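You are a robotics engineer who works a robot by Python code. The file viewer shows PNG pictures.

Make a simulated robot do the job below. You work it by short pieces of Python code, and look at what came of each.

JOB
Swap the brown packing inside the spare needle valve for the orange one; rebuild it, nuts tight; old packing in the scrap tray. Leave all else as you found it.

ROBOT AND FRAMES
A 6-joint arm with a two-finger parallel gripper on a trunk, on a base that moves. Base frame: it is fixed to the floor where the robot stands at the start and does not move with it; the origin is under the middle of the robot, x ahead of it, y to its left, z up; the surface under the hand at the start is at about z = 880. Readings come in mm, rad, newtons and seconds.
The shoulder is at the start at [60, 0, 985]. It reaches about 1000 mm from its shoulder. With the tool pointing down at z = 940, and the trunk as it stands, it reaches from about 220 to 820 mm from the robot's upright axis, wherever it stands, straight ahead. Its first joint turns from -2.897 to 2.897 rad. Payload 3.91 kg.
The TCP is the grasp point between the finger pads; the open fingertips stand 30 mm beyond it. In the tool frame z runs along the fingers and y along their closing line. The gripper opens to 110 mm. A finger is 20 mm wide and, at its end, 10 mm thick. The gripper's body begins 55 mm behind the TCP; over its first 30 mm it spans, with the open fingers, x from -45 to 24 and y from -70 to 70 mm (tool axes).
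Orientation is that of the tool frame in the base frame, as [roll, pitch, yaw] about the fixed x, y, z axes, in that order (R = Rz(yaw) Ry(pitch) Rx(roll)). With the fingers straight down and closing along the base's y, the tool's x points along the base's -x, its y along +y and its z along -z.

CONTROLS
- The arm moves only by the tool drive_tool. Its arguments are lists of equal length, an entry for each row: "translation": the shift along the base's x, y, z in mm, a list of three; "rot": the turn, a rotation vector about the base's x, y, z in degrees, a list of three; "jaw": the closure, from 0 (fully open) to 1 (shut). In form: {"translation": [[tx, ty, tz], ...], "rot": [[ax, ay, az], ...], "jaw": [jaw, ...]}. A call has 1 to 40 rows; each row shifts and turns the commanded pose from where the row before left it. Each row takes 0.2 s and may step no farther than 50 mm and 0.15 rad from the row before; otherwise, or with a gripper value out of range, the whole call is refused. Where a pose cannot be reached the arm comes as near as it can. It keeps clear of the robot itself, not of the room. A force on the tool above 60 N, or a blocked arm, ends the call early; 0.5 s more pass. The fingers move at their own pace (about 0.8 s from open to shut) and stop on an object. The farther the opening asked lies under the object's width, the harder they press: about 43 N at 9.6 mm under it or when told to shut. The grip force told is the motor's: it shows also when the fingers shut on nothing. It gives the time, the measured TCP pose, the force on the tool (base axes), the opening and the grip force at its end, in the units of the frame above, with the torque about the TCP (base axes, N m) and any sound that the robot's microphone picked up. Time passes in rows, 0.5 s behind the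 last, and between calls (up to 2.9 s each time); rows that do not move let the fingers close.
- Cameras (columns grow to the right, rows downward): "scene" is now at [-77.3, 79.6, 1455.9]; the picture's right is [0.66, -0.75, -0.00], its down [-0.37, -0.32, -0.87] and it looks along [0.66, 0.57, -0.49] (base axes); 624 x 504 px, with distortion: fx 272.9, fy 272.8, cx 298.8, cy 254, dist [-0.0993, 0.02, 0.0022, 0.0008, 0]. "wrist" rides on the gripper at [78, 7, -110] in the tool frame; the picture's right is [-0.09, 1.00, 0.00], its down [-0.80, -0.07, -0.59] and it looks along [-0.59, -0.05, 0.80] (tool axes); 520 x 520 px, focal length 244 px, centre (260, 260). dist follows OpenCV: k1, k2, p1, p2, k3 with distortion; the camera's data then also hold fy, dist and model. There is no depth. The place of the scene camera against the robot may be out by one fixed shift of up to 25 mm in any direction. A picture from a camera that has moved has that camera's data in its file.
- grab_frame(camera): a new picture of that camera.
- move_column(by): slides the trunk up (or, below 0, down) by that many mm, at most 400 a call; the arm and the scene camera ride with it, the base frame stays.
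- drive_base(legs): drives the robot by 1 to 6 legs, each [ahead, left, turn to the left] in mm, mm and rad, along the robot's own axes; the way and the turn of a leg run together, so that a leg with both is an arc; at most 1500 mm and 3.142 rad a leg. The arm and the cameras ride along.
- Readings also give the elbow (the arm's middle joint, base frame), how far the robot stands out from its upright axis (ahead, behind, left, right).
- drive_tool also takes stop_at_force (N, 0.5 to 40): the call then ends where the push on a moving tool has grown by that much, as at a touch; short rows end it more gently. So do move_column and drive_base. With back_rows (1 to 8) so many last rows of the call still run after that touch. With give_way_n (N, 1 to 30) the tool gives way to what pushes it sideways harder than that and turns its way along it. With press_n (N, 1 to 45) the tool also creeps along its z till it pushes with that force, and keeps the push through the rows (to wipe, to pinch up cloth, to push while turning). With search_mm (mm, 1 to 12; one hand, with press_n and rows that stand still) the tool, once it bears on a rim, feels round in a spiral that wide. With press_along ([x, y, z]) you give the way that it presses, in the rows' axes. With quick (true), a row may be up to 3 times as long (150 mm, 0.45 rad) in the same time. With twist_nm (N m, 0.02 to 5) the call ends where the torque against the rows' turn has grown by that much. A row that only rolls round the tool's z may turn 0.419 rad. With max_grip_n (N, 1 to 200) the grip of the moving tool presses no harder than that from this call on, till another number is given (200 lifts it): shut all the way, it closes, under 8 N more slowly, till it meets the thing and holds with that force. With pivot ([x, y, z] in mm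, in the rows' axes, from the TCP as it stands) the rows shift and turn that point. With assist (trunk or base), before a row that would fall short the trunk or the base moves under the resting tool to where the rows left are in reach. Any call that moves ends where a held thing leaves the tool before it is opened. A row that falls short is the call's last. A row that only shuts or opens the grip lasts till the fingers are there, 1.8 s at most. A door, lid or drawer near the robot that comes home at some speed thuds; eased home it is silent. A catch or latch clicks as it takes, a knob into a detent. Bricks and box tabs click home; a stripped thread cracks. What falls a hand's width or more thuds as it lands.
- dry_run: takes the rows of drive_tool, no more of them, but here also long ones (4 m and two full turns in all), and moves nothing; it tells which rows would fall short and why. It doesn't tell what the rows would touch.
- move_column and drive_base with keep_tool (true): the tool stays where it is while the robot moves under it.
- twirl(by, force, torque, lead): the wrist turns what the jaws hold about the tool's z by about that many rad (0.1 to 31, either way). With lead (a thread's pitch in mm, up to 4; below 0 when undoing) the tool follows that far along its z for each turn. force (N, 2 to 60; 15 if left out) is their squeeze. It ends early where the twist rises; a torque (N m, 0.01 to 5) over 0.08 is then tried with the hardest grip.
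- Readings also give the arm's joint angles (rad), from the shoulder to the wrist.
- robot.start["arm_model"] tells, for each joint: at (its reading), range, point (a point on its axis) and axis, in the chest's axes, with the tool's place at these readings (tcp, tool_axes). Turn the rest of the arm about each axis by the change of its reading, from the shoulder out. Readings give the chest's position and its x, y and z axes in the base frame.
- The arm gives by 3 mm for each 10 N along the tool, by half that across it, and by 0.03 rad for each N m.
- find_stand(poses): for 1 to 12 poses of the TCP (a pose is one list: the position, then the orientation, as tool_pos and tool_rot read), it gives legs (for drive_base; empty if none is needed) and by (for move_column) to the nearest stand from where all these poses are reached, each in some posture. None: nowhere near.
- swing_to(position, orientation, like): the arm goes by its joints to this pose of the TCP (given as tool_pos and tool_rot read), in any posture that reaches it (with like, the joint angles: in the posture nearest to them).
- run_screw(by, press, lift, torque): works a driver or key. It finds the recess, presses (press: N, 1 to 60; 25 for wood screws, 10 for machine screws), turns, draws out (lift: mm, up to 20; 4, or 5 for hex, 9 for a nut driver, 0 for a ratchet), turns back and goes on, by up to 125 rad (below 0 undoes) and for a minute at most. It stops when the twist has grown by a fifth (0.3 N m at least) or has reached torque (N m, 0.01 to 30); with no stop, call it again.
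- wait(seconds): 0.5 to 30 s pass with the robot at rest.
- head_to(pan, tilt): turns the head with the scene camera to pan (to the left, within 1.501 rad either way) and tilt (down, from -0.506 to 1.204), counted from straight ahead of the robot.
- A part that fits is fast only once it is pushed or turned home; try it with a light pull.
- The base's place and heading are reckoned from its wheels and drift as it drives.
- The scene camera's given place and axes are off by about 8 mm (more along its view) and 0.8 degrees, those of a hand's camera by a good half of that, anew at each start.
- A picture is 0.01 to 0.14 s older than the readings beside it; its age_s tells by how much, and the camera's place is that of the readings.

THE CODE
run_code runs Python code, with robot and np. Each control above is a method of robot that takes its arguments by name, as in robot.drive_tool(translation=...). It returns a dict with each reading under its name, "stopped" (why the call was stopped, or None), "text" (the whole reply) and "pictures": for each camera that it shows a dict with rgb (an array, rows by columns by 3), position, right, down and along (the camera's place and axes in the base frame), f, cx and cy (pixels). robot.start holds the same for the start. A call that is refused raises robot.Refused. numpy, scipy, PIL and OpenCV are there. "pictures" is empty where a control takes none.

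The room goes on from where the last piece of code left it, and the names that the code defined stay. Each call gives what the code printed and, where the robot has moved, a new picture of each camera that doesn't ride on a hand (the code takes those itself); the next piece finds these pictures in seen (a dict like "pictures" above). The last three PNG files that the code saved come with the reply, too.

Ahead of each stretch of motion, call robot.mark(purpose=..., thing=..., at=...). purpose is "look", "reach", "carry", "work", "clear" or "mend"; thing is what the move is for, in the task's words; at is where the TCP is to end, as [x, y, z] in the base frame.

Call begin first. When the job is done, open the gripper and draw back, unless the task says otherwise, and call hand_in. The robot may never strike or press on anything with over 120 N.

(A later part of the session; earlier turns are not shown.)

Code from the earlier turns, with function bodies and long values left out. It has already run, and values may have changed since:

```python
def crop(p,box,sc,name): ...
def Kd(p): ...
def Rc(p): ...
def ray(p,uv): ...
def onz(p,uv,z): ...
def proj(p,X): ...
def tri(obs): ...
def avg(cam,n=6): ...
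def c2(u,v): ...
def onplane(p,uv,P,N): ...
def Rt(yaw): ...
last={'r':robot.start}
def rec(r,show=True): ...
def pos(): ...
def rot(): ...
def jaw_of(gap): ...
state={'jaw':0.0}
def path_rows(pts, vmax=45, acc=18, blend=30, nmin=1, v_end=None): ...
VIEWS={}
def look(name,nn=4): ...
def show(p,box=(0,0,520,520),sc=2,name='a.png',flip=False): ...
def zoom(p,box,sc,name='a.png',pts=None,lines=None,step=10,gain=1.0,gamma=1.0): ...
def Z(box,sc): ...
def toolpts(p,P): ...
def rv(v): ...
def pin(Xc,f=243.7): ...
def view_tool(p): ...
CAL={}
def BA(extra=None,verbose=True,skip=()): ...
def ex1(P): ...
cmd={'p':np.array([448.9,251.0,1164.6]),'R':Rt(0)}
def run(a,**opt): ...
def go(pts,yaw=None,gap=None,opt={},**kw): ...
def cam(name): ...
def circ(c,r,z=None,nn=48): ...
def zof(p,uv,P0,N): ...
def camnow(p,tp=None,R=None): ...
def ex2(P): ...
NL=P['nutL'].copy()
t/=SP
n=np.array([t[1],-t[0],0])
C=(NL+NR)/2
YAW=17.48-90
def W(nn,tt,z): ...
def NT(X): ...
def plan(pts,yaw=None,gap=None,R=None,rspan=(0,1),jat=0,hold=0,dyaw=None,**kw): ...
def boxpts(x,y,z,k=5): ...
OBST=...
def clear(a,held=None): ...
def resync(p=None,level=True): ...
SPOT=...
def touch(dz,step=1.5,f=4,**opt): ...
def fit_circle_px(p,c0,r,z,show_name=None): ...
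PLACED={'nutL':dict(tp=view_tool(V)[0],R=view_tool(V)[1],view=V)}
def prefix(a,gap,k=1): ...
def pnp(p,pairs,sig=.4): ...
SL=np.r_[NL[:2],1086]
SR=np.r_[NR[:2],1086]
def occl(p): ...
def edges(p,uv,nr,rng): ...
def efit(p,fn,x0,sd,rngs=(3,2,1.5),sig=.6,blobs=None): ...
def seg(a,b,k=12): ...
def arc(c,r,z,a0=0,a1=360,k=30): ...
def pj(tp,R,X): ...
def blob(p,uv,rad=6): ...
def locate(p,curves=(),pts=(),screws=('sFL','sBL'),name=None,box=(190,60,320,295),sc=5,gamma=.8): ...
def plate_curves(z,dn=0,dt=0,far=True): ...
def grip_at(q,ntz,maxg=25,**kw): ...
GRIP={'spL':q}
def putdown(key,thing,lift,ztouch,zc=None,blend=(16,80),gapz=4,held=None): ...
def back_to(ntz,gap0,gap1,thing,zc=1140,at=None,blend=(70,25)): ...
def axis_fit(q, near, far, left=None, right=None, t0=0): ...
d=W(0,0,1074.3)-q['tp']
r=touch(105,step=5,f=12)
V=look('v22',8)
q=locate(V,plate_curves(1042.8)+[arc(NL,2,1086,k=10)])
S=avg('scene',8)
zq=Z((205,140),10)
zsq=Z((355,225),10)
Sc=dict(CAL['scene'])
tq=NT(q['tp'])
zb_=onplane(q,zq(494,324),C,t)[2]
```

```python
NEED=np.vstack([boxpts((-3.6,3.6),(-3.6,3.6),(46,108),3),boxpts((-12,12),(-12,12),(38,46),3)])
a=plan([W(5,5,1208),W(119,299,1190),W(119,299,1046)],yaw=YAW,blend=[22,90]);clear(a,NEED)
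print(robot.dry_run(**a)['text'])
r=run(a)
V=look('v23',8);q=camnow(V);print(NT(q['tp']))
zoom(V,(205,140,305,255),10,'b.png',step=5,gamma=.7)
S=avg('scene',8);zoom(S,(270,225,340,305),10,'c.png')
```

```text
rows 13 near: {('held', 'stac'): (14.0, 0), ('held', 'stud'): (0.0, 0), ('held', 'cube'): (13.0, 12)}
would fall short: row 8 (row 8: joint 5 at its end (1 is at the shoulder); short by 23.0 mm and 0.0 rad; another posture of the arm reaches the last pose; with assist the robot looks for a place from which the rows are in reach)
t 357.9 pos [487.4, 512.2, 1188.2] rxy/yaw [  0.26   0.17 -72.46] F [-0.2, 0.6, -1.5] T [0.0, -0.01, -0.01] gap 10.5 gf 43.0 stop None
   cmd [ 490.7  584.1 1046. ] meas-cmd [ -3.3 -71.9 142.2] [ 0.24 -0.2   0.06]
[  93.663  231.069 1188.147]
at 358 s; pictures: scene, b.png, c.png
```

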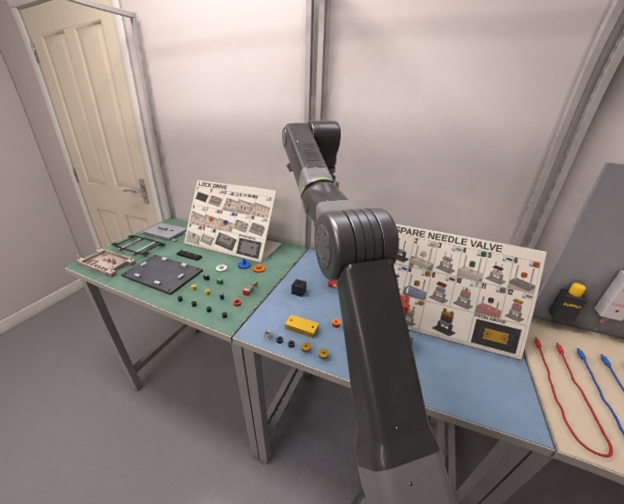

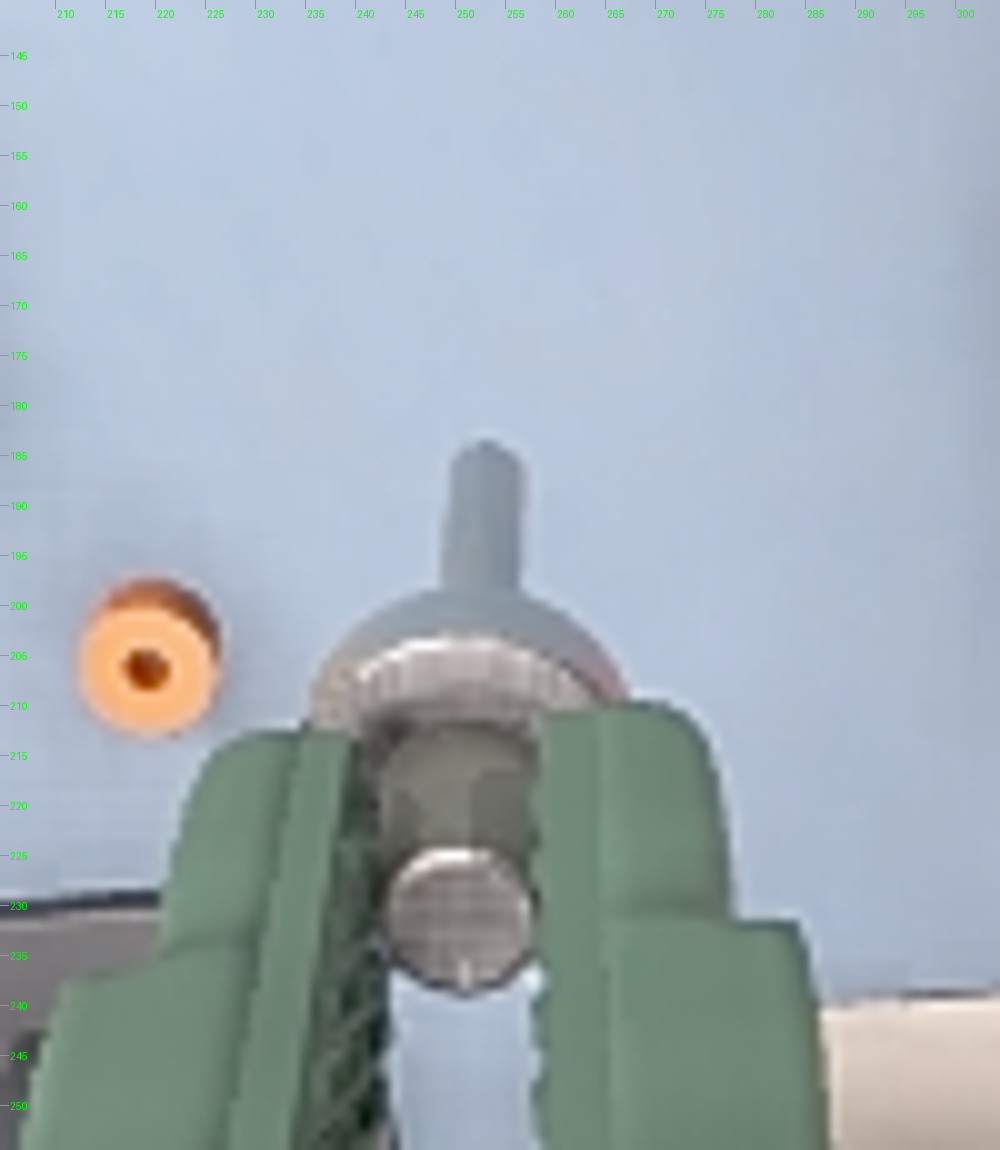

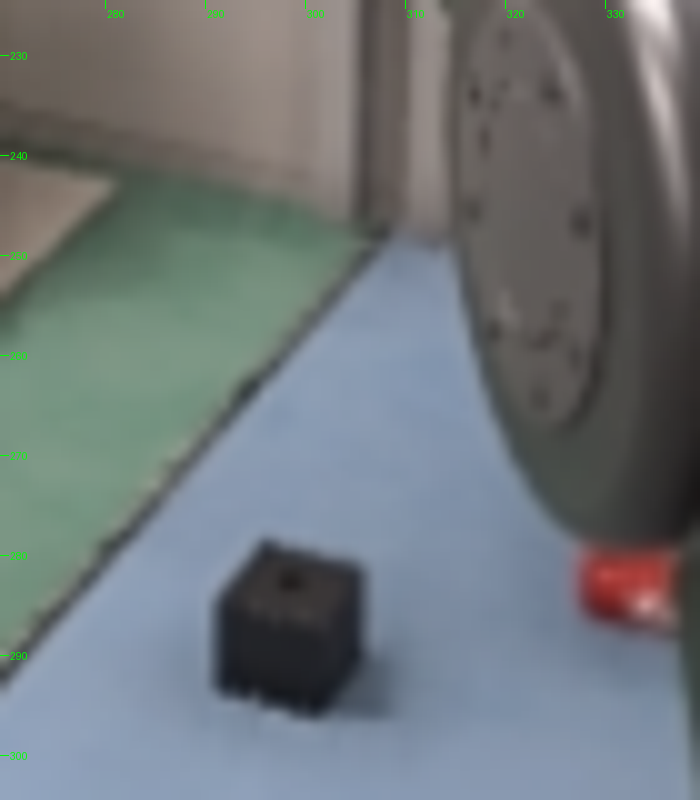

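```python
print(last['r']['text'])
resync(V,level=False)
for zc in (1046,1060,1080):
    a=plan([W(105,262,1110),W(119,299,zc)],yaw=YAW,blend=40);print(zc,robot.dry_run(**a)['text'])
a=plan([W(119,299,1046)],yaw=YAW);print(robot.dry_run(**a)['text'])
show(V)
zoom(V,(235,35,320,135),10,'b.png',step=5,gamma=.7)
```

```text
t: 357.9
tool_pos: [487.4, 512.2, 1188.2]
tool_rot: [3.137, -0.003, 1.877]
contact_force: [-0.2, 0.6, -1.5]
torque: [0.0, -0.01, -0.01]
finger_gap: 10.5
finger_force: 43.0
joint angles: [-0.972, 0.925, 0.0, 0.195, 0.0, 2.014, 2.238]
elbow: [236.3, 260.7, 1282.4]
out of reach, approached as far as the arm can: row 8 (row 8: joint 5 at its end (1 is at the shoulder); short by 23.0 mm and 0.0 rad)
joints allow a turn about the tool's z of: [0.698, -5.236]
trunk travel left (down, up): [-400.0, 140.0]
robot x, y, heading: [0.0, 0.5, 0.005]
stands out: [547.0, 280.0, 612.0, 280.0]
chest position: [0.6, 1.5, 985.0]
chest axes: [[1.0, -0.0001, -0.0008], [0.0001, 1.0, -0.0017], [0.0008, 0.0017, 1.0]]
head pan, tilt: [0.716, 0.506]
1046 every row is in reach
1060 every row is in reach
1080 every row is in reach
every row is in reach
at 358 s; pictures: scene, a.png, b.png
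```

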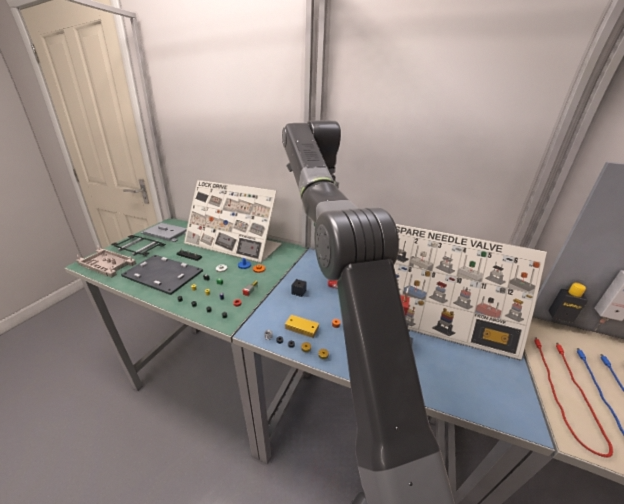

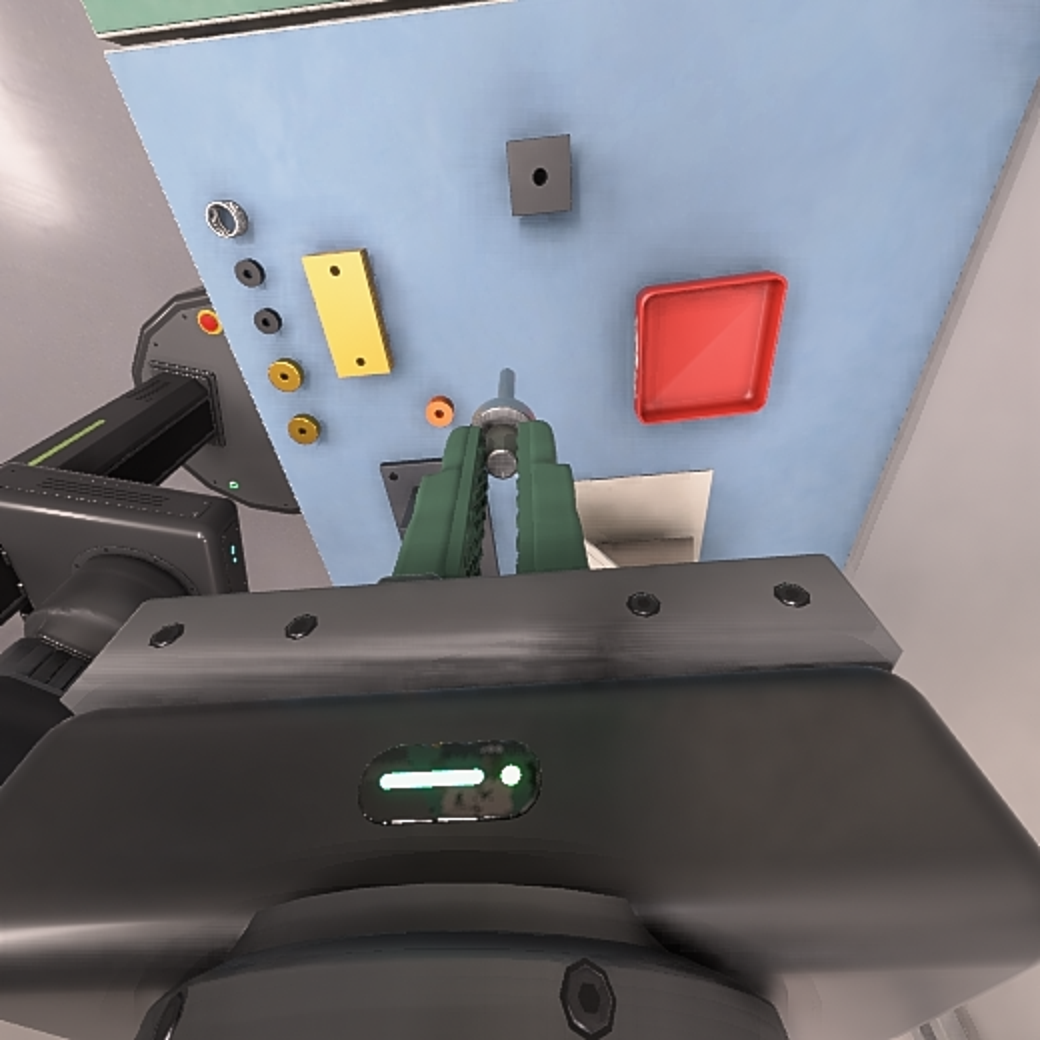

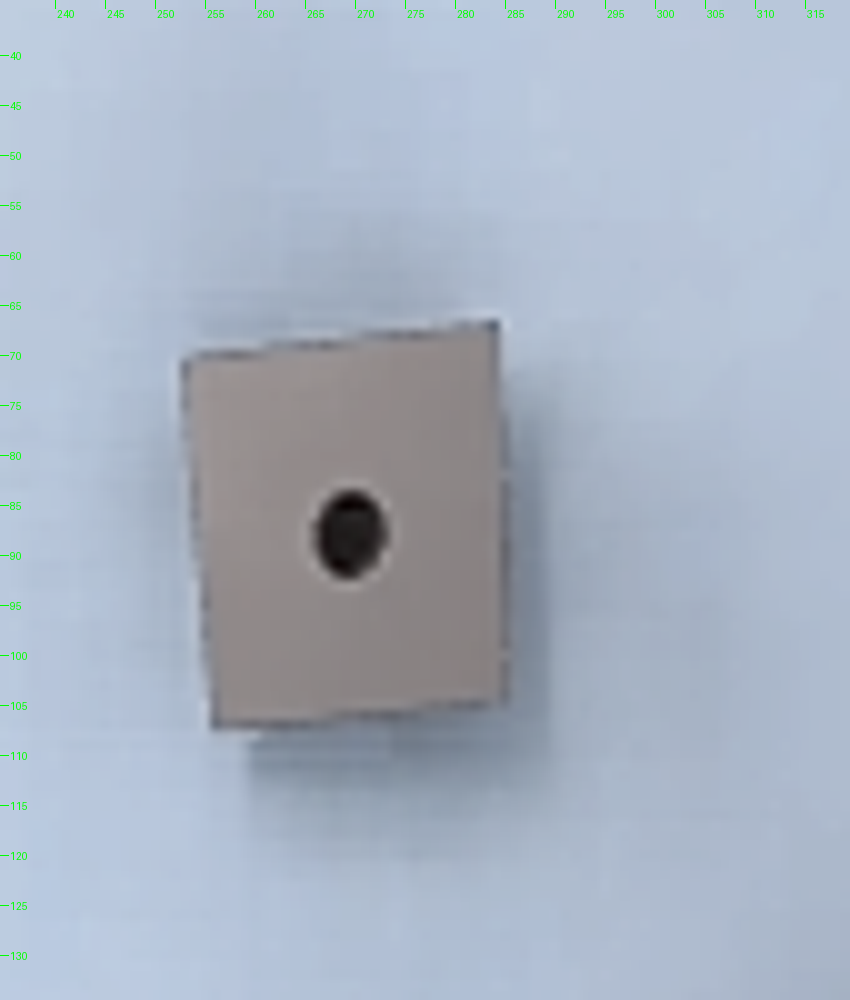

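```python
_run=run
def run(a,**opt):
    d=robot.dry_run(**a)['text']
    if 'every row is in reach' not in d: raise Exception(d)
    return _run(a,**opt)
q=camnow(V);zq=Z((235,35),10);z1c=Z((450,125),14)
X,e=tri([(q,np.array(zq(351,534))),(cam('v1'),np.array(z1c(617,501)))]);print(NT(X),e);CUBE=X
for a_,b_ in [((182,356),(872,212)),((499,320),(808,603)),((212,730),(412,383)),((510,704),(377,757))]:
    Y,e=tri([(q,np.array(zq(*a_))),(cam('v1'),np.array(z1c(*b_)))]);print(NT(Y).round(1),e)
print('hole',np.linalg.norm(onz(q,zq(314,534),X[2])-onz(q,zq(388,534),X[2])))
print('orange',NT(onz(q,Z((205,140),10)(146,669),895.6)))
for uv in [(637,288),(787,268),(764,411),(637,424)]: print('tray',NT(onz(q,(uv[0]/2,uv[1]/2),900)).round(0))
h=NT(CUBE)
a=plan([W(h[0]-8,h[1]-22,1100),W(h[0],h[1],h[2]+107.5+12)],yaw=YAW,blend=60);clear(a,NEED)
r=run(a)
V=look('v24',8);q=camnow(V);print(NT(q['tp']))
zoom(V,(215,145,295,225),12,'b.png',step=5,gamma=.7,lines=[proj(q,circ(CUBE,4.5))])
```

```text
[120.544 299.873 920.58 ] [array([-0.2, -0.1]), array([-0.2,  0.2])]
[100.7 319.8 919.4] [array([-0.4, -0.3]), array([-0.3,  0.4])]
[140.  319.8 920. ] [array([-0.3, -0.2]), array([-0.2,  0.3])]
[100.6 280.3 919.5] [array([-0.3, -0.2]), array([-0.2,  0.3])]
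[140.1 279.8 920.7] [array([-0.3, -0.2]), array([-0.2,  0.4])]
hole 9.467110652605767
orange [ 21.186 136.015 895.6  ]
tray [191. 223. 900.]
tray [302. 227. 900.]
tray [308. 113. 900.]
tray [197. 111. 900.]
rows 6 near: {('held', 'cube'): (7.1, 5)}
t 359.5 pos [491.2, 582.4, 1040.9] rxy/yaw [  0.15   0.11 -72.46] F [-0.2, -0.1, -1.2] T [0.01, 0.01, -0.05] gap 10.5 gf 43.1 stop None
   cmd [ 491.9  585.4 1040.1] meas-cmd [-0.7 -3.   0.8] [ 0.15 -0.11  0.06]
[ 119.381  297.894 1041.2  ]
at 359 s; pictures: scene, b.png
```

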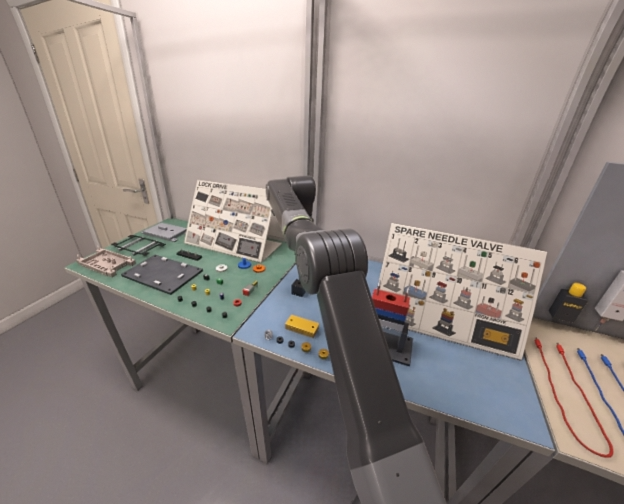

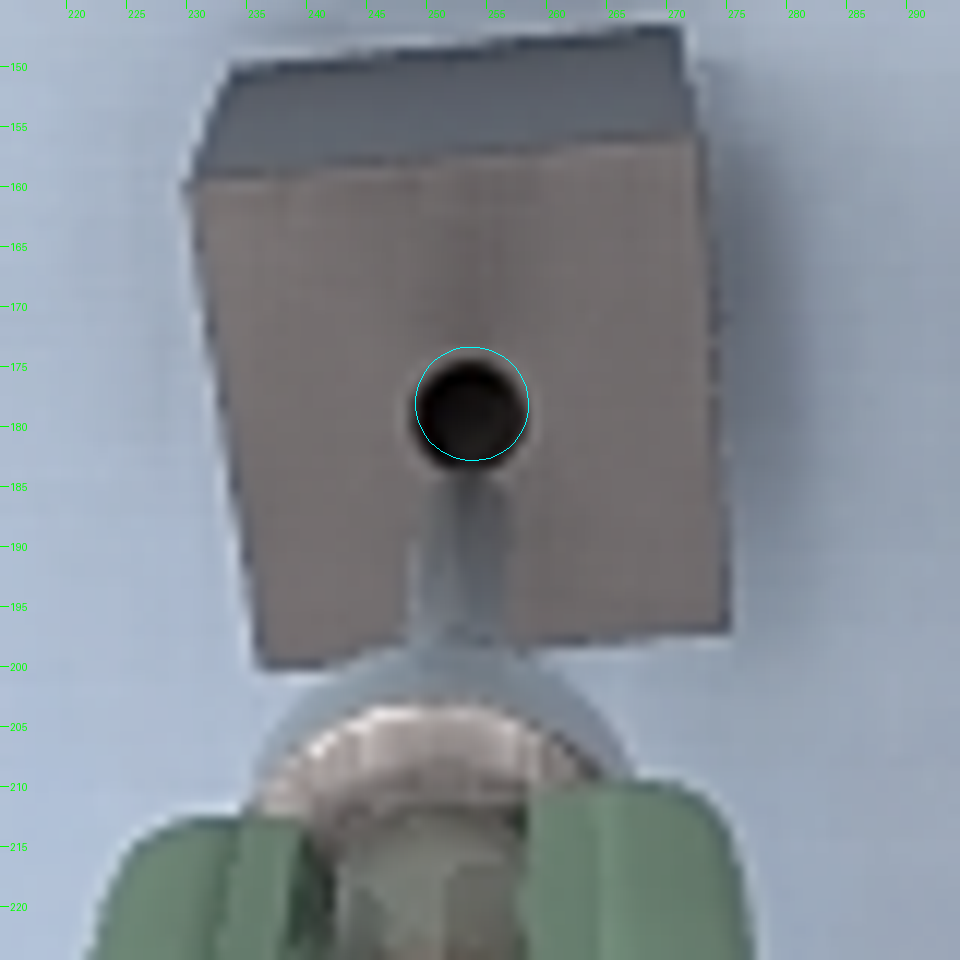

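```python
zq=Z((215,145),12)
def intool(uv,zt):
    v=CAL['hR']@np.array([(uv[0]-260)/243.7,(uv[1]-260)/243.7,1]);return CAL['hp']+v*(zt-CAL['hp'][2])/v[2]
H=onz(q,zq(469,417),920.2);print('hole',NT(H),'hole-tool',NT(H)-NT(q['tp']))
z23=Z((205,140),10)
print('shaft',intool(z23(449,485),97),intool(z23(526,480),97),'head',intool(z23(458,925),20))
tipt=np.array([0.2,(intool(z23(449,485),97)[1]+intool(z23(526,480),97)[1])/2,107]);print(tipt)
d=H-(q['tp']+q['tR']@tipt);print(d@n,d@t,d[2])
d[2]=-7
r=go([cmd['p']+d],acc=6)
r=touch(-50,step=3,f=5)
V=look('needle_down',8);q=camnow(V);print(NT(q['tp']))
zoom(V,(205,145,305,255),9,'b.png',step=5,gamma=.7)
```

```text
hole [120.164 298.793 920.2  ] hole-tool [   0.783    0.899 -121.   ]
shaft [ 0.931 -2.815 97.   ] [ 0.751  3.972 97.   ] head [ 0.081  0.037 20.   ]
[  0.2     0.579 107.   ]
-0.09639271516958346 0.4511707486724078 -14.002706457345312
t 360.3 pos [492.2, 584.8, 1034.7] rxy/yaw [  0.26   0.11 -72.46] F [-0.1, -0.8, 0.0] T [0.0, 0.02, -0.02] gap 10.5 gf 42.6 stop None
   cmd [ 491.7  585.8 1033.1] meas-cmd [ 0.5 -1.   1.6] [ 0.19 -0.22  0.06]
t 364.1 pos [491.7, 583.5, 992.5] rxy/yaw [  0.26   0.11 -72.34] F [-0.1, 0.6, 0.5] T [0.0, -0.01, 0.03] gap 10.5 gf 43.1 stop stopped in row 17: the force on the tool changed by as much as was asked; the commanded pose now lies on the row's line, as far along as the tool got
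   at [491.3 583.9 992.7] [119.5 298.6 992.7]
[119.467 298.596 992.696]
at 364 s; pictures: scene, b.png
```

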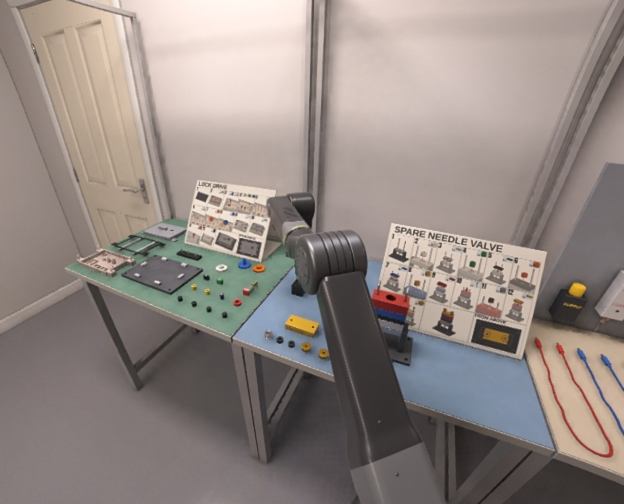

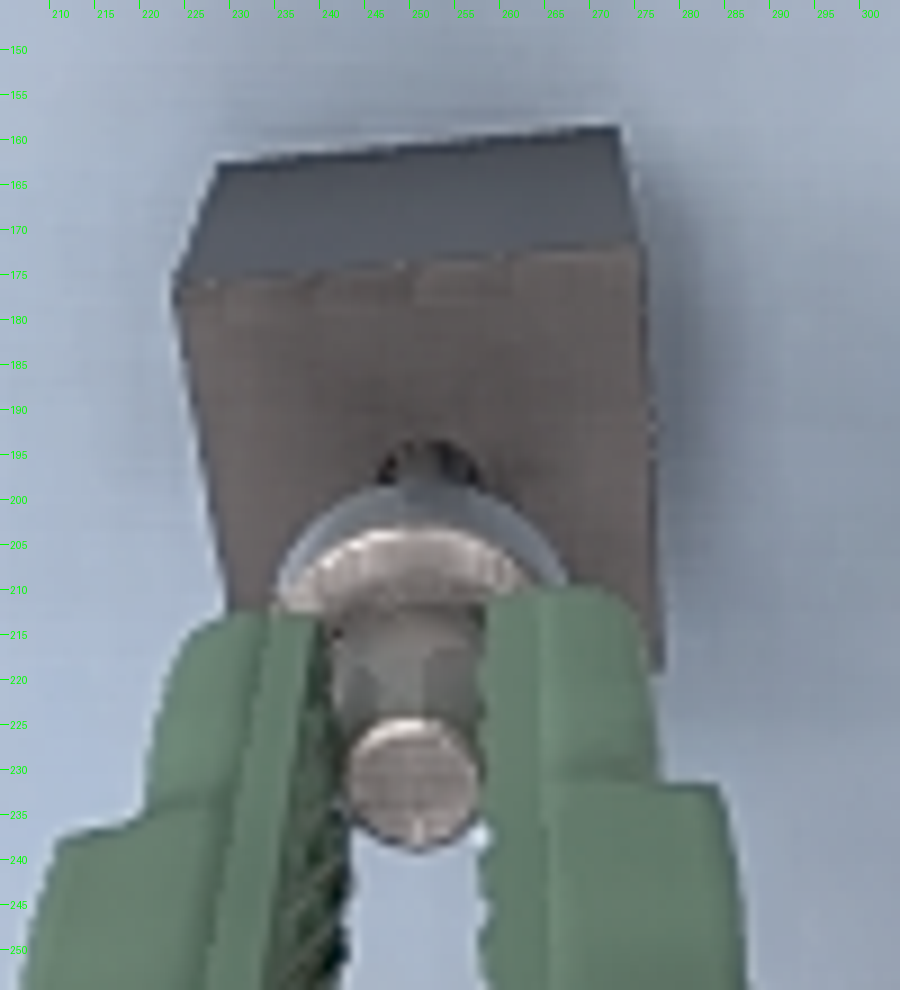

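```python
PLACED['needle']=dict(tp=q['tp'],R=q['tR'],view=V,cmd=cmd['p'].copy())
h=NT(cmd['p']);state['jaw']=jaw_of(24)
a=prefix(plan([W(h[0],h[1],1045),W(0,20,1140),W(0,0,1078)],yaw=YAW,gap=56,jat=.2,blend=[28,35]),24);clear(a)
robot.mark(purpose='reach',thing='red plate',at=W(0,0,1054).tolist())
r=run(a)
V=look('v25',8)
q=locate(V,plate_curves(1042.8)+[arc(NL,2,1086,k=10)],name='a.png',box=(180,50,330,295))
```

```text
rows 13 near: {('fing', 'stac'): (6.0, 12), ('fing', 'stud'): (8.3, 9)}
t 367.3 pos [466.9, 264.3, 1079.8] rxy/yaw [ -0.09   0.29 -72.4 ] F [-0.2, 0.7, -0.6] T [0.03, -0.01, 0.04] gap 55.9 gf 0.1 stop None
   cmd [ 467.   263.2 1078. ] meas-cmd [-0.1  1.1  1.8] [0.25 0.17 0.12]
tool n,t,z [  -1.37    2.21 1079.33] corr [-1.3  0.1 -0.7] [ 0.07 -0.01 -0.05] edges 57 62 0.2 pts [ 0.1 -0.1 -0.  -0. ] tilt [0.3  0.1  0.08]
at 367 s; pictures: scene, a.png
```

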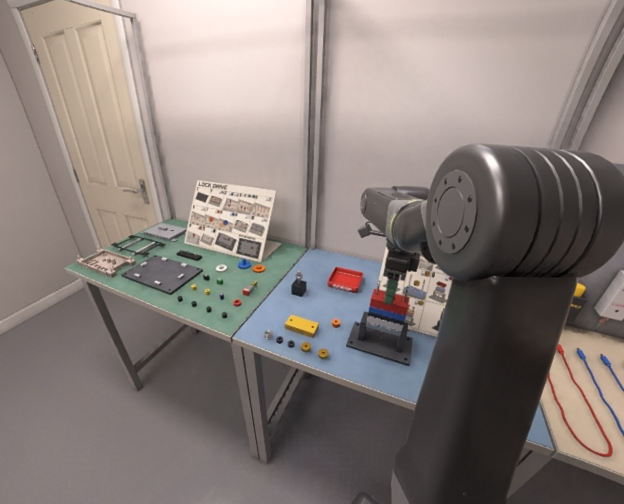

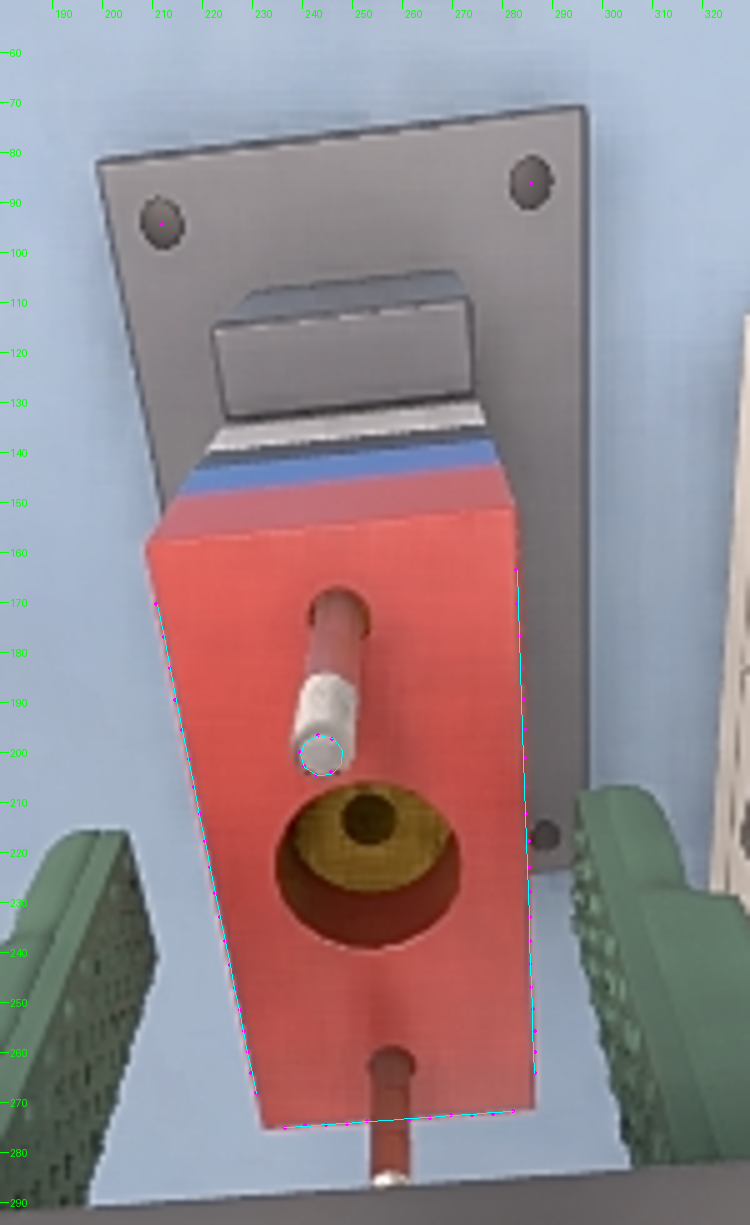

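```python
cmd['R']=rv(np.radians([.2,.05,0]))@cmd['R']
r=grip_at(q,(-0.4,0.3,1055),maxg=200,yaw=YAW)
V=look('red_grip',6)
def near_half(z): return [seg(W(-21.65,44.4,z),W(-21.65,12,z)),seg(W(21.65,44.4,z),W(21.65,12,z))]
q=locate(V,[arc(NL,2,1086,k=10)]+near_half(1042.8),name='a.png',box=(180,50,330,295));GRIP['red']=q
assert 40<r['finger_gap']<45
robot.mark(purpose='carry',thing='red plate',at=W(*SPOT['red'],916).tolist())
r=touch(74,step=5,f=15)
assert not r['stopped']
V=look('v26',6);zoom(V,(160,60,350,295),4,'b.png')
S=avg('scene',8);crop(S,(355,245,435,345),8,'c.png')
```

```text
t 369.3 pos [468.1, 262.2, 1054.3] rxy/yaw [ -0.09   0.17 -72.4 ] F [-0.7, -1.2, 0.2] T [0.01, -0.02, -0.04] gap 43.8 gf 43.2 stop None
   cmd [ 468.5  261.7 1053.7] meas-cmd [-0.4  0.5  0.6] [0.14 0.14 0.12]
tool n,t,z [  -0.31   -0.52 1054.15] corr [-1.2 -0.5 -0.9] [ 0.07 -0.06 -0.03] edges 29 34 0.31 pts [ 0.2 -0.1 -0.  -0. ] tilt [0.2  0.01 0.05]
t 372.7 pos [469.1, 260.4, 1128.6] rxy/yaw [ -0.21   0.17 -72.46] F [0.7, -0.7, -2.4] T [-0.05, -0.03, -0.04] gap 43.8 gf 42.9 stop None
at 373 s; pictures: scene, a.png, b.png, c.png
```

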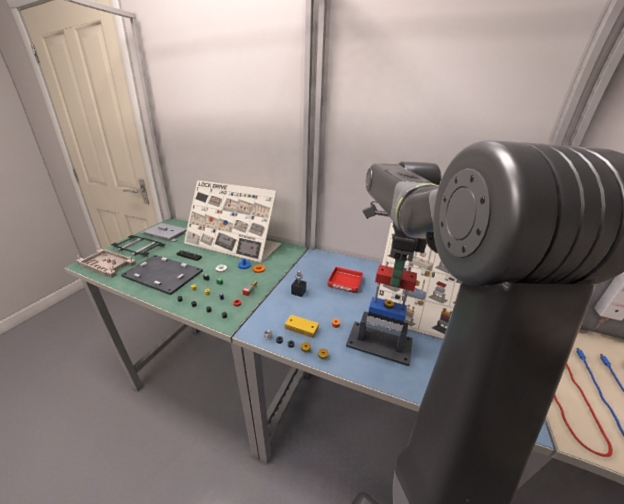

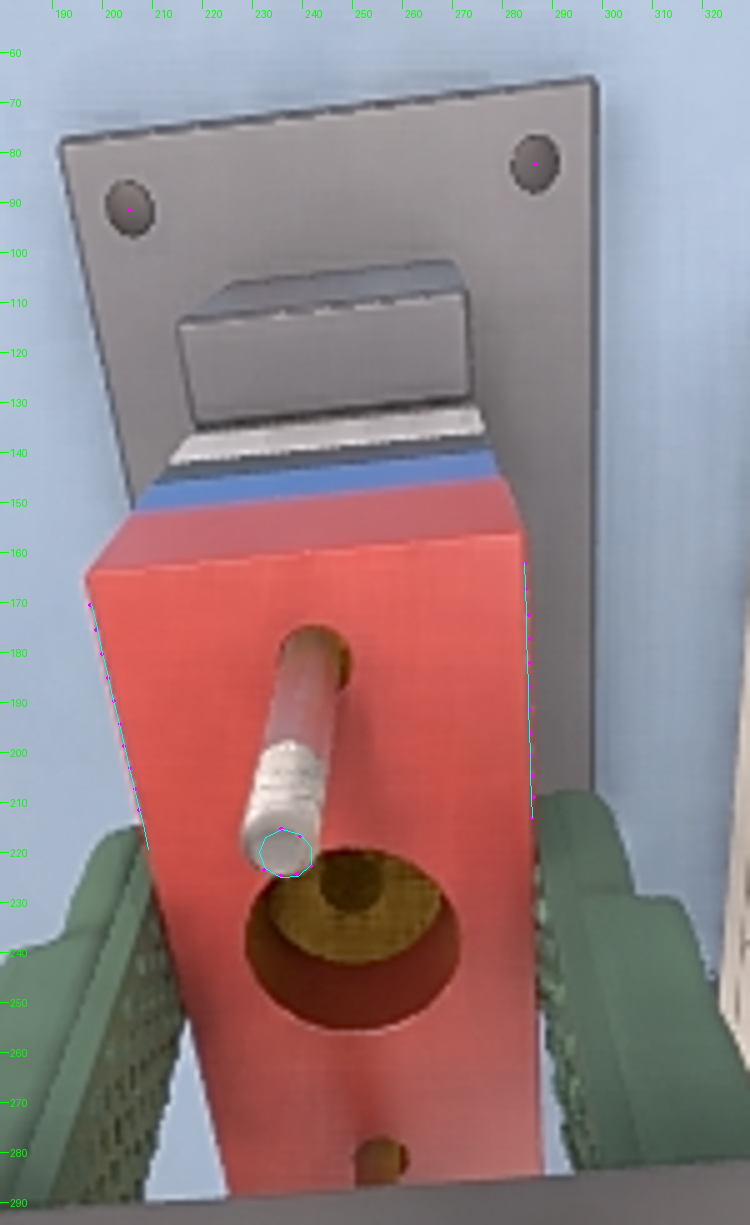

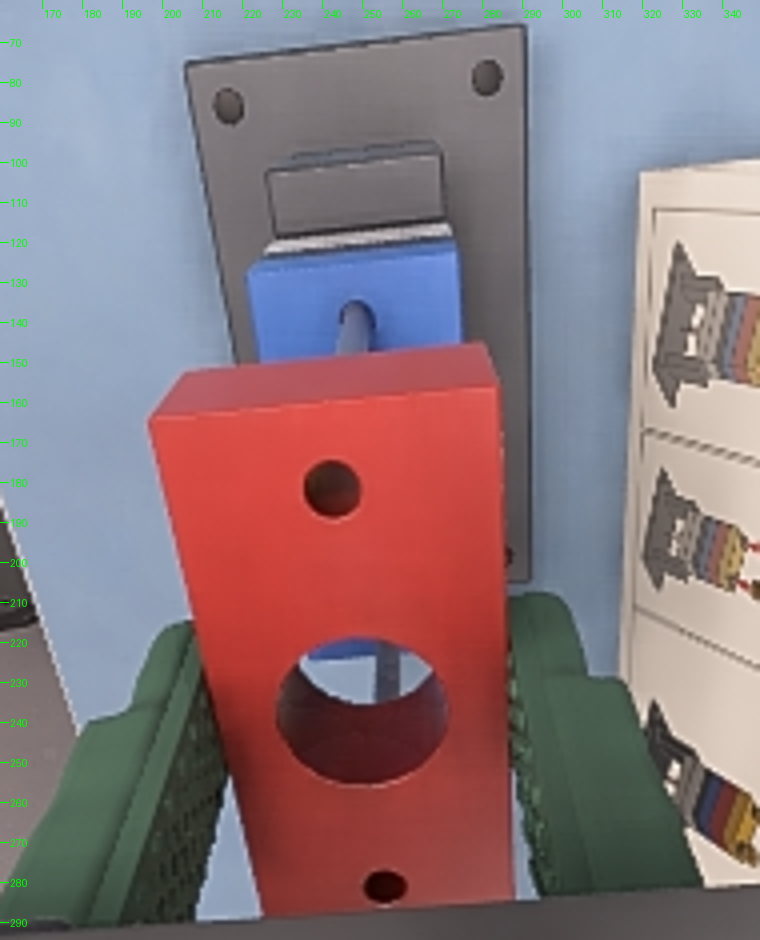

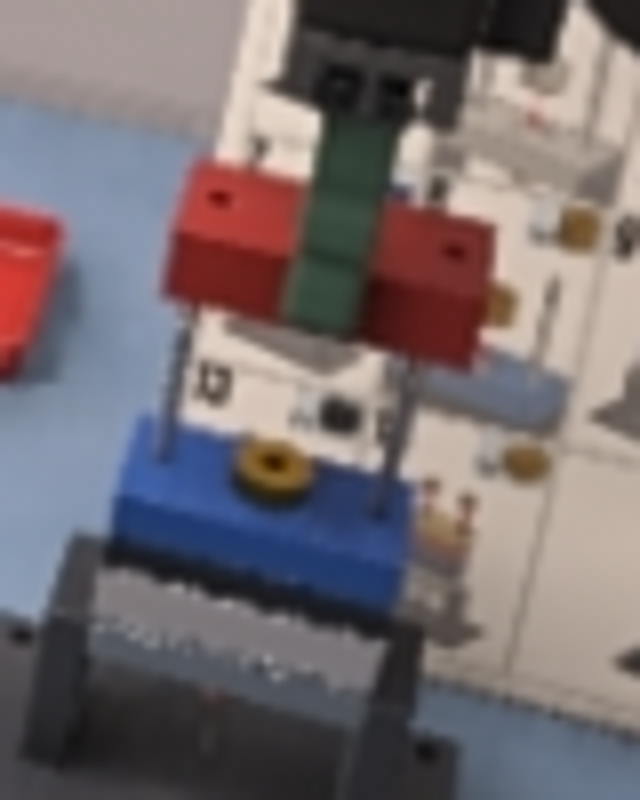

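```python
OBST['stack']=((-22,22),(-45,45),(880,1028));OBST['studs']=((-3,3),(-37,37),(880,1086));OBST['needle']=((108,132),(287,311),(880,973))
PLATE=boxpts((-44,44),(-22,22),(12,36),5)
r,V=putdown('red','red plate',22,916,blend=(14,80),gapz=5,held=PLATE)
zoom(V,(120,60,400,295),3,'b.png')
assert r['stopped'] and r['finger_gap']>40
r=back_to((0,0,1066),54,35,'brass gland',at=(0,0,1050))
V=look('v27',8)
zblue=1054.15-(PLACED['red']['tp'][2]-880.3);print('blue top by touch',zblue)
q=locate(V,plate_curves(1019)+[arc(NL,2,1086,k=10)],name='a.png',box=(180,50,330,295))
zoom(V,(215,180,295,255),12,'c.png',step=5)
```

```text
rows 15 near: {('fing', 'stud'): (19.0, 0), ('held', 'stud'): (10.8, 0)}
t 376.2 pos [335.2, 556.9, 919.6] rxy/yaw [ -0.21   0.17 -72.4 ] F [-0.3, -0.4, -2.7] T [0.02, -0.05, 0.01] gap 43.8 gf 42.8 stop None
   cmd [336.9 559.8 921. ] meas-cmd [-1.7 -2.9 -1.4] [0.1  0.25 0.12]
t 377.9 pos [334.5, 558.6, 918.5] rxy/yaw [ -0.09   0.17 -72.46] F [-0.3, 0.2, 0.0] T [0.06, -0.01, -0.02] gap 43.8 gf 42.9 stop stopped in row 6: the force on the tool changed by as much as was asked; the commanded pose now lies on the row's line, as far along as the tool got
   at [334.6 558.5 917.8] [-37.6 321.4 917.8]
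rows 17 near: {('fing', 'stac'): (8.0, 16), ('fing', 'stud'): (14.5, 16)}
t 381.9 pos [465.7, 262.4, 1065.5] rxy/yaw [ -0.21   0.17 -72.4 ] F [-0.1, -1.0, 0.1] T [-0.01, 0.0, -0.04] gap 35.5 gf 0.1 stop None
   cmd [ 467.   263.2 1066. ] meas-cmd [-1.3 -0.8 -0.5] [0.1  0.25 0.12]
blue top by touch 1016.6219730451033
tool n,t,z [  -2.34   -0.   1067.18] corr [-0.6 -0.1  1. ] [ 0.08  0.26 -0.08] edges 33 62 0.48 pts [ 0.5 -0.2 -0.2 -0.1] tilt [0.16 0.41 0.04]
at 382 s; pictures: scene, b.png, a.png, c.png
```

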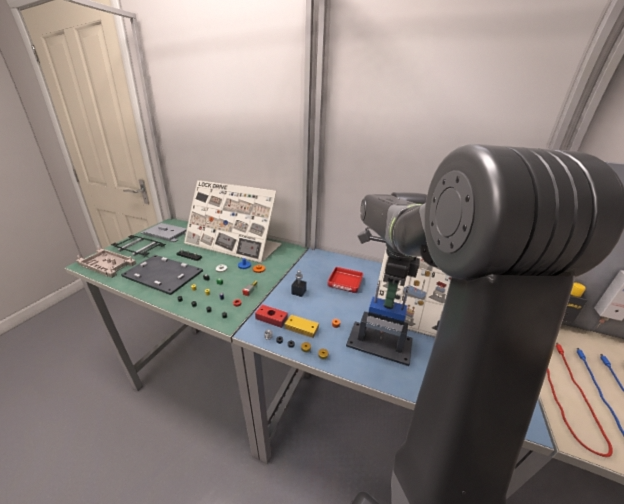

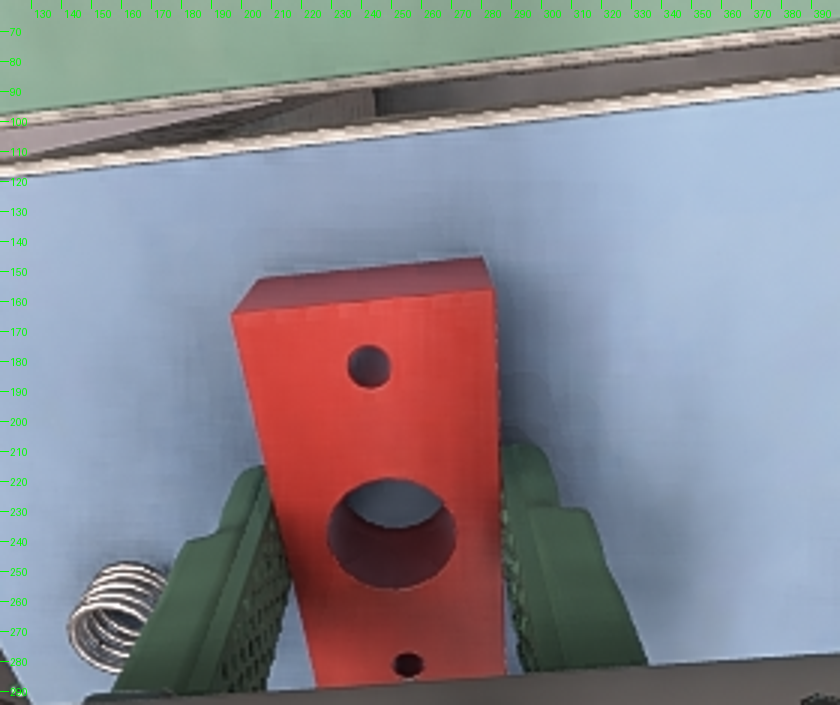

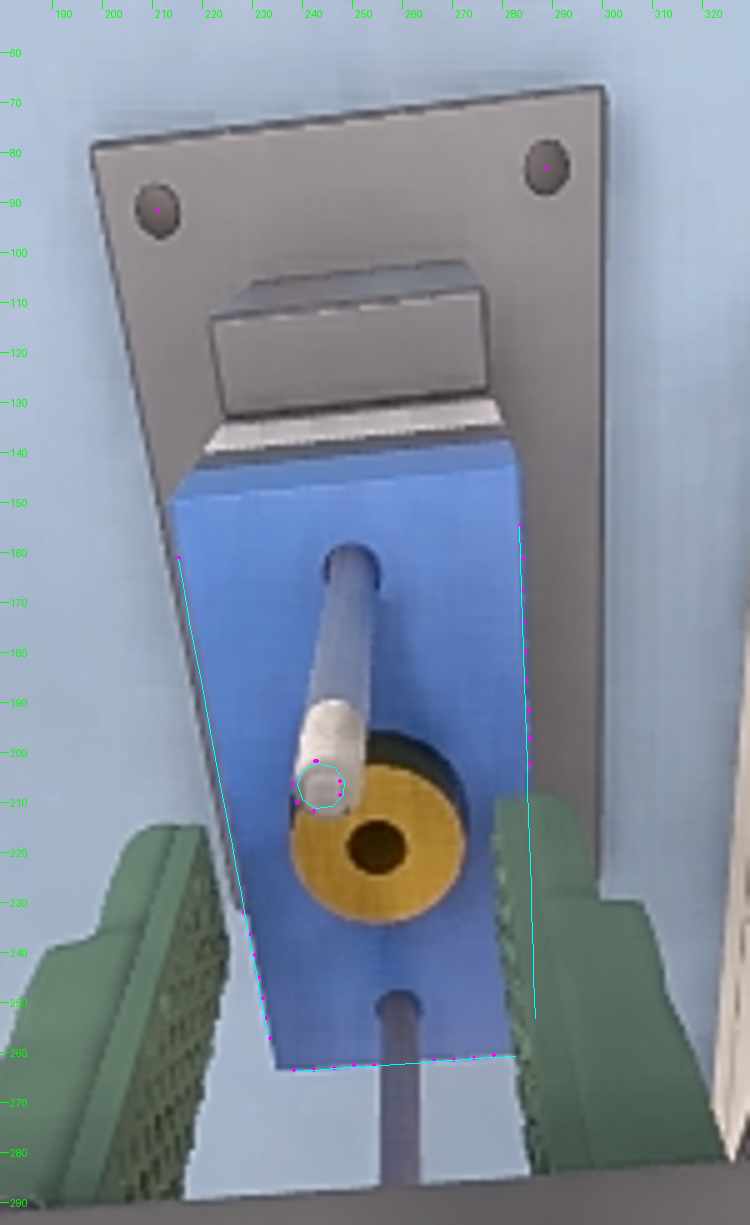

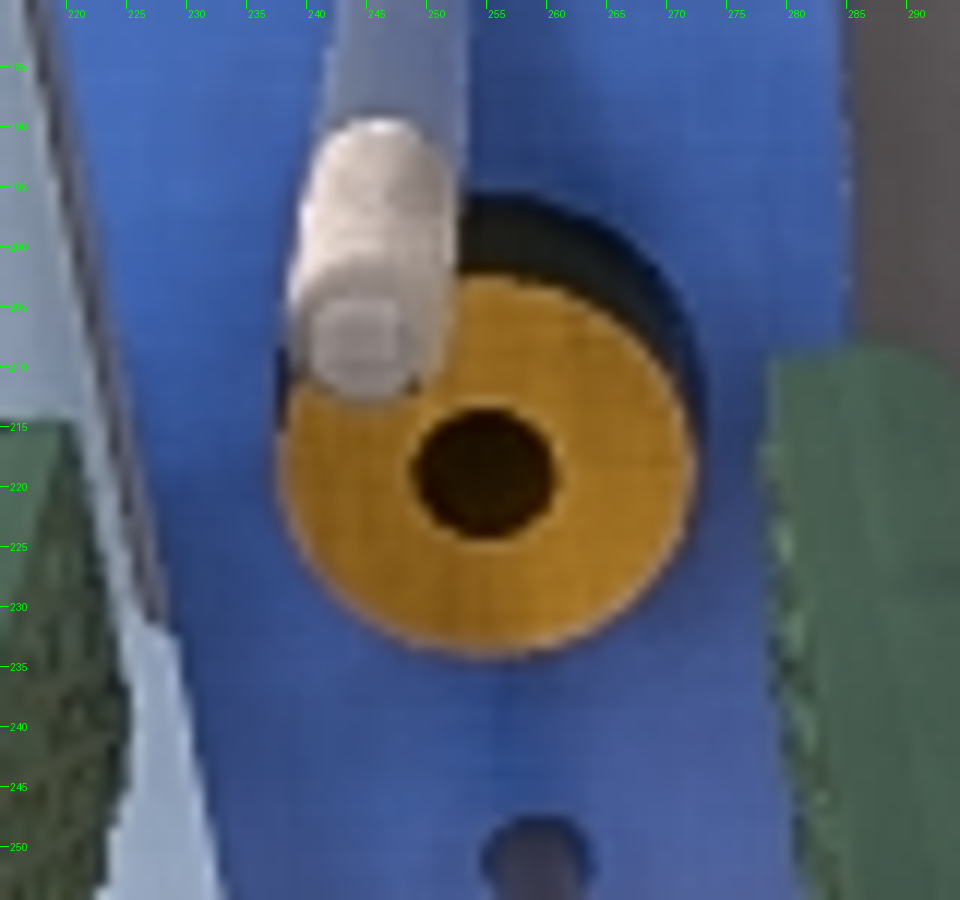

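```python
zq=Z((215,180),12)
ZB=1017.2
q=locate(V,plate_curves(ZB),pts=[(SL,zq(358,345))])
def ringfit(q,c0,r,z,free_z=False,arcs=((0,360),),hole=None,name=None,box=(215,180,295,255),sdz=None,sdr=.5,sdxy=2,gamma=.8):
    def fn(x):
        c=W(x[0],x[1],0)
        L=[pj(q['tp'],q['tR'],arc(c,x[3],x[2],a0,a1,max(6,int((a1-a0)/10)))) for a0,a1 in arcs]
        if hole: L.append(pj(q['tp'],q['tR'],arc(c,x[4],x[2],0,360,20)))
        return L
    x,I=efit(q,fn,[c0[0],c0[1],z,r,hole or 1],[sdxy,sdxy,sdz or .05,sdr,.5],rngs=(4,2.5,1.5))
    print('ring n,t,z,r,hole',x.round(2),'edges',I['n'],I['of'],I['rms'])
    if name: zoom(q,box,12,name,pts=I['E'],lines=I['L'],step=5,gamma=gamma)
    return x
x=ringfit(q,(0,0),12.2,1027.5,arcs=((10,280),),hole=4,sdz=3,sdxy=.4,name='a.png')
print('bore near edge',NT(onz(q,zq(520,194),ZB)),'stud holes',NT(onz(q,Z((180,50),5)(352,570),ZB)),NT(onz(q,zq(537,860),ZB)))
```

```text
tool n,t,z [  -2.59    0.13 1065.96] corr [-0.9 -0.  -0.3] [ 0.09  0.11 -0.04] edges 40 52 0.24 pts [ 0.1  0.   0.2 -0.2 -0.2  0. ] tilt [0.17 0.26 0.08]
ring n,t,z,r,hole [   0.03   -0.04 1027.7    11.85    4.02] edges 47 47 0.18
bore near edge [   3.056   12.311 1017.2  ] stud holes [   0.016   34.005 1017.2  ] [  -0.177  -33.72  1017.2  ]
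at 382 s; pictures: a.png
```

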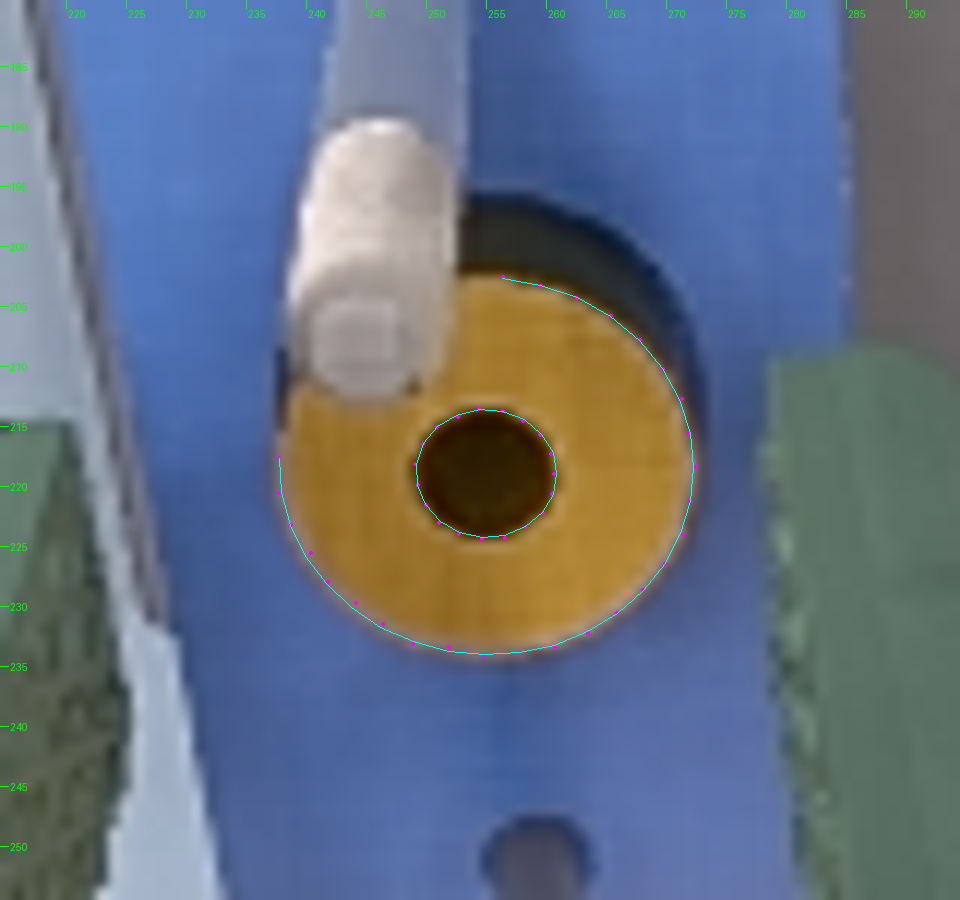

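```python
cmd['R']=rv(np.radians([.1,.2,.08]))@cmd['R']
r=grip_at(q,(-0.3,0,1049),maxg=25,yaw=YAW)
V=look('brass_grip',6)
q=locate(V,plate_curves(ZB)+[arc(NL,2,1086,k=10)],name='a.png',box=(180,50,330,295));GRIP['brass']=q
S=avg('scene',10);Sg=dict(CAL['scene']);Sg['rgb']=S['rgb']
def rect(x,y,z): return [[x[0],y[0],z],[x[1],y[0],z],[x[1],y[1],z],[x[0],y[1],z],[x[0],y[0],z]]
zoom(Sg,(355,235,435,325),12,'c.png',gamma=.5,lines=[proj(Sg,toolpts(q,rect((-45,24),(-70,70),-55))),proj(Sg,[SR,SR-[0,0,60]]),proj(Sg,[SL,SL-[0,0,60]])])
zoom(Sg,(355,235,435,325),12,'b.png',gamma=.5)
```

```text
t 383.6 pos [468.0, 263.6, 1047.9] rxy/yaw [ -0.09  -0.34 -72.51] F [0.1, 0.1, -0.2] T [0.01, 0.01, 0.0] gap 23.1 gf 22.8 stop None
   cmd [ 469.2  263.8 1049. ] meas-cmd [-1.2 -0.2 -1.1] [-0.36 -0.02  0.01]
tool n,t,z [   0.55    0.04 1048.79] corr [-0.9  0.  -0.5] [ 0.06 -0.02 -0.04] edges 31 62 0.34 pts [ 0.2 -0.1 -0.1  0. ] tilt [-0.36 -0.07  0.03]
at 384 s; pictures: scene, a.png, c.png, b.png
```

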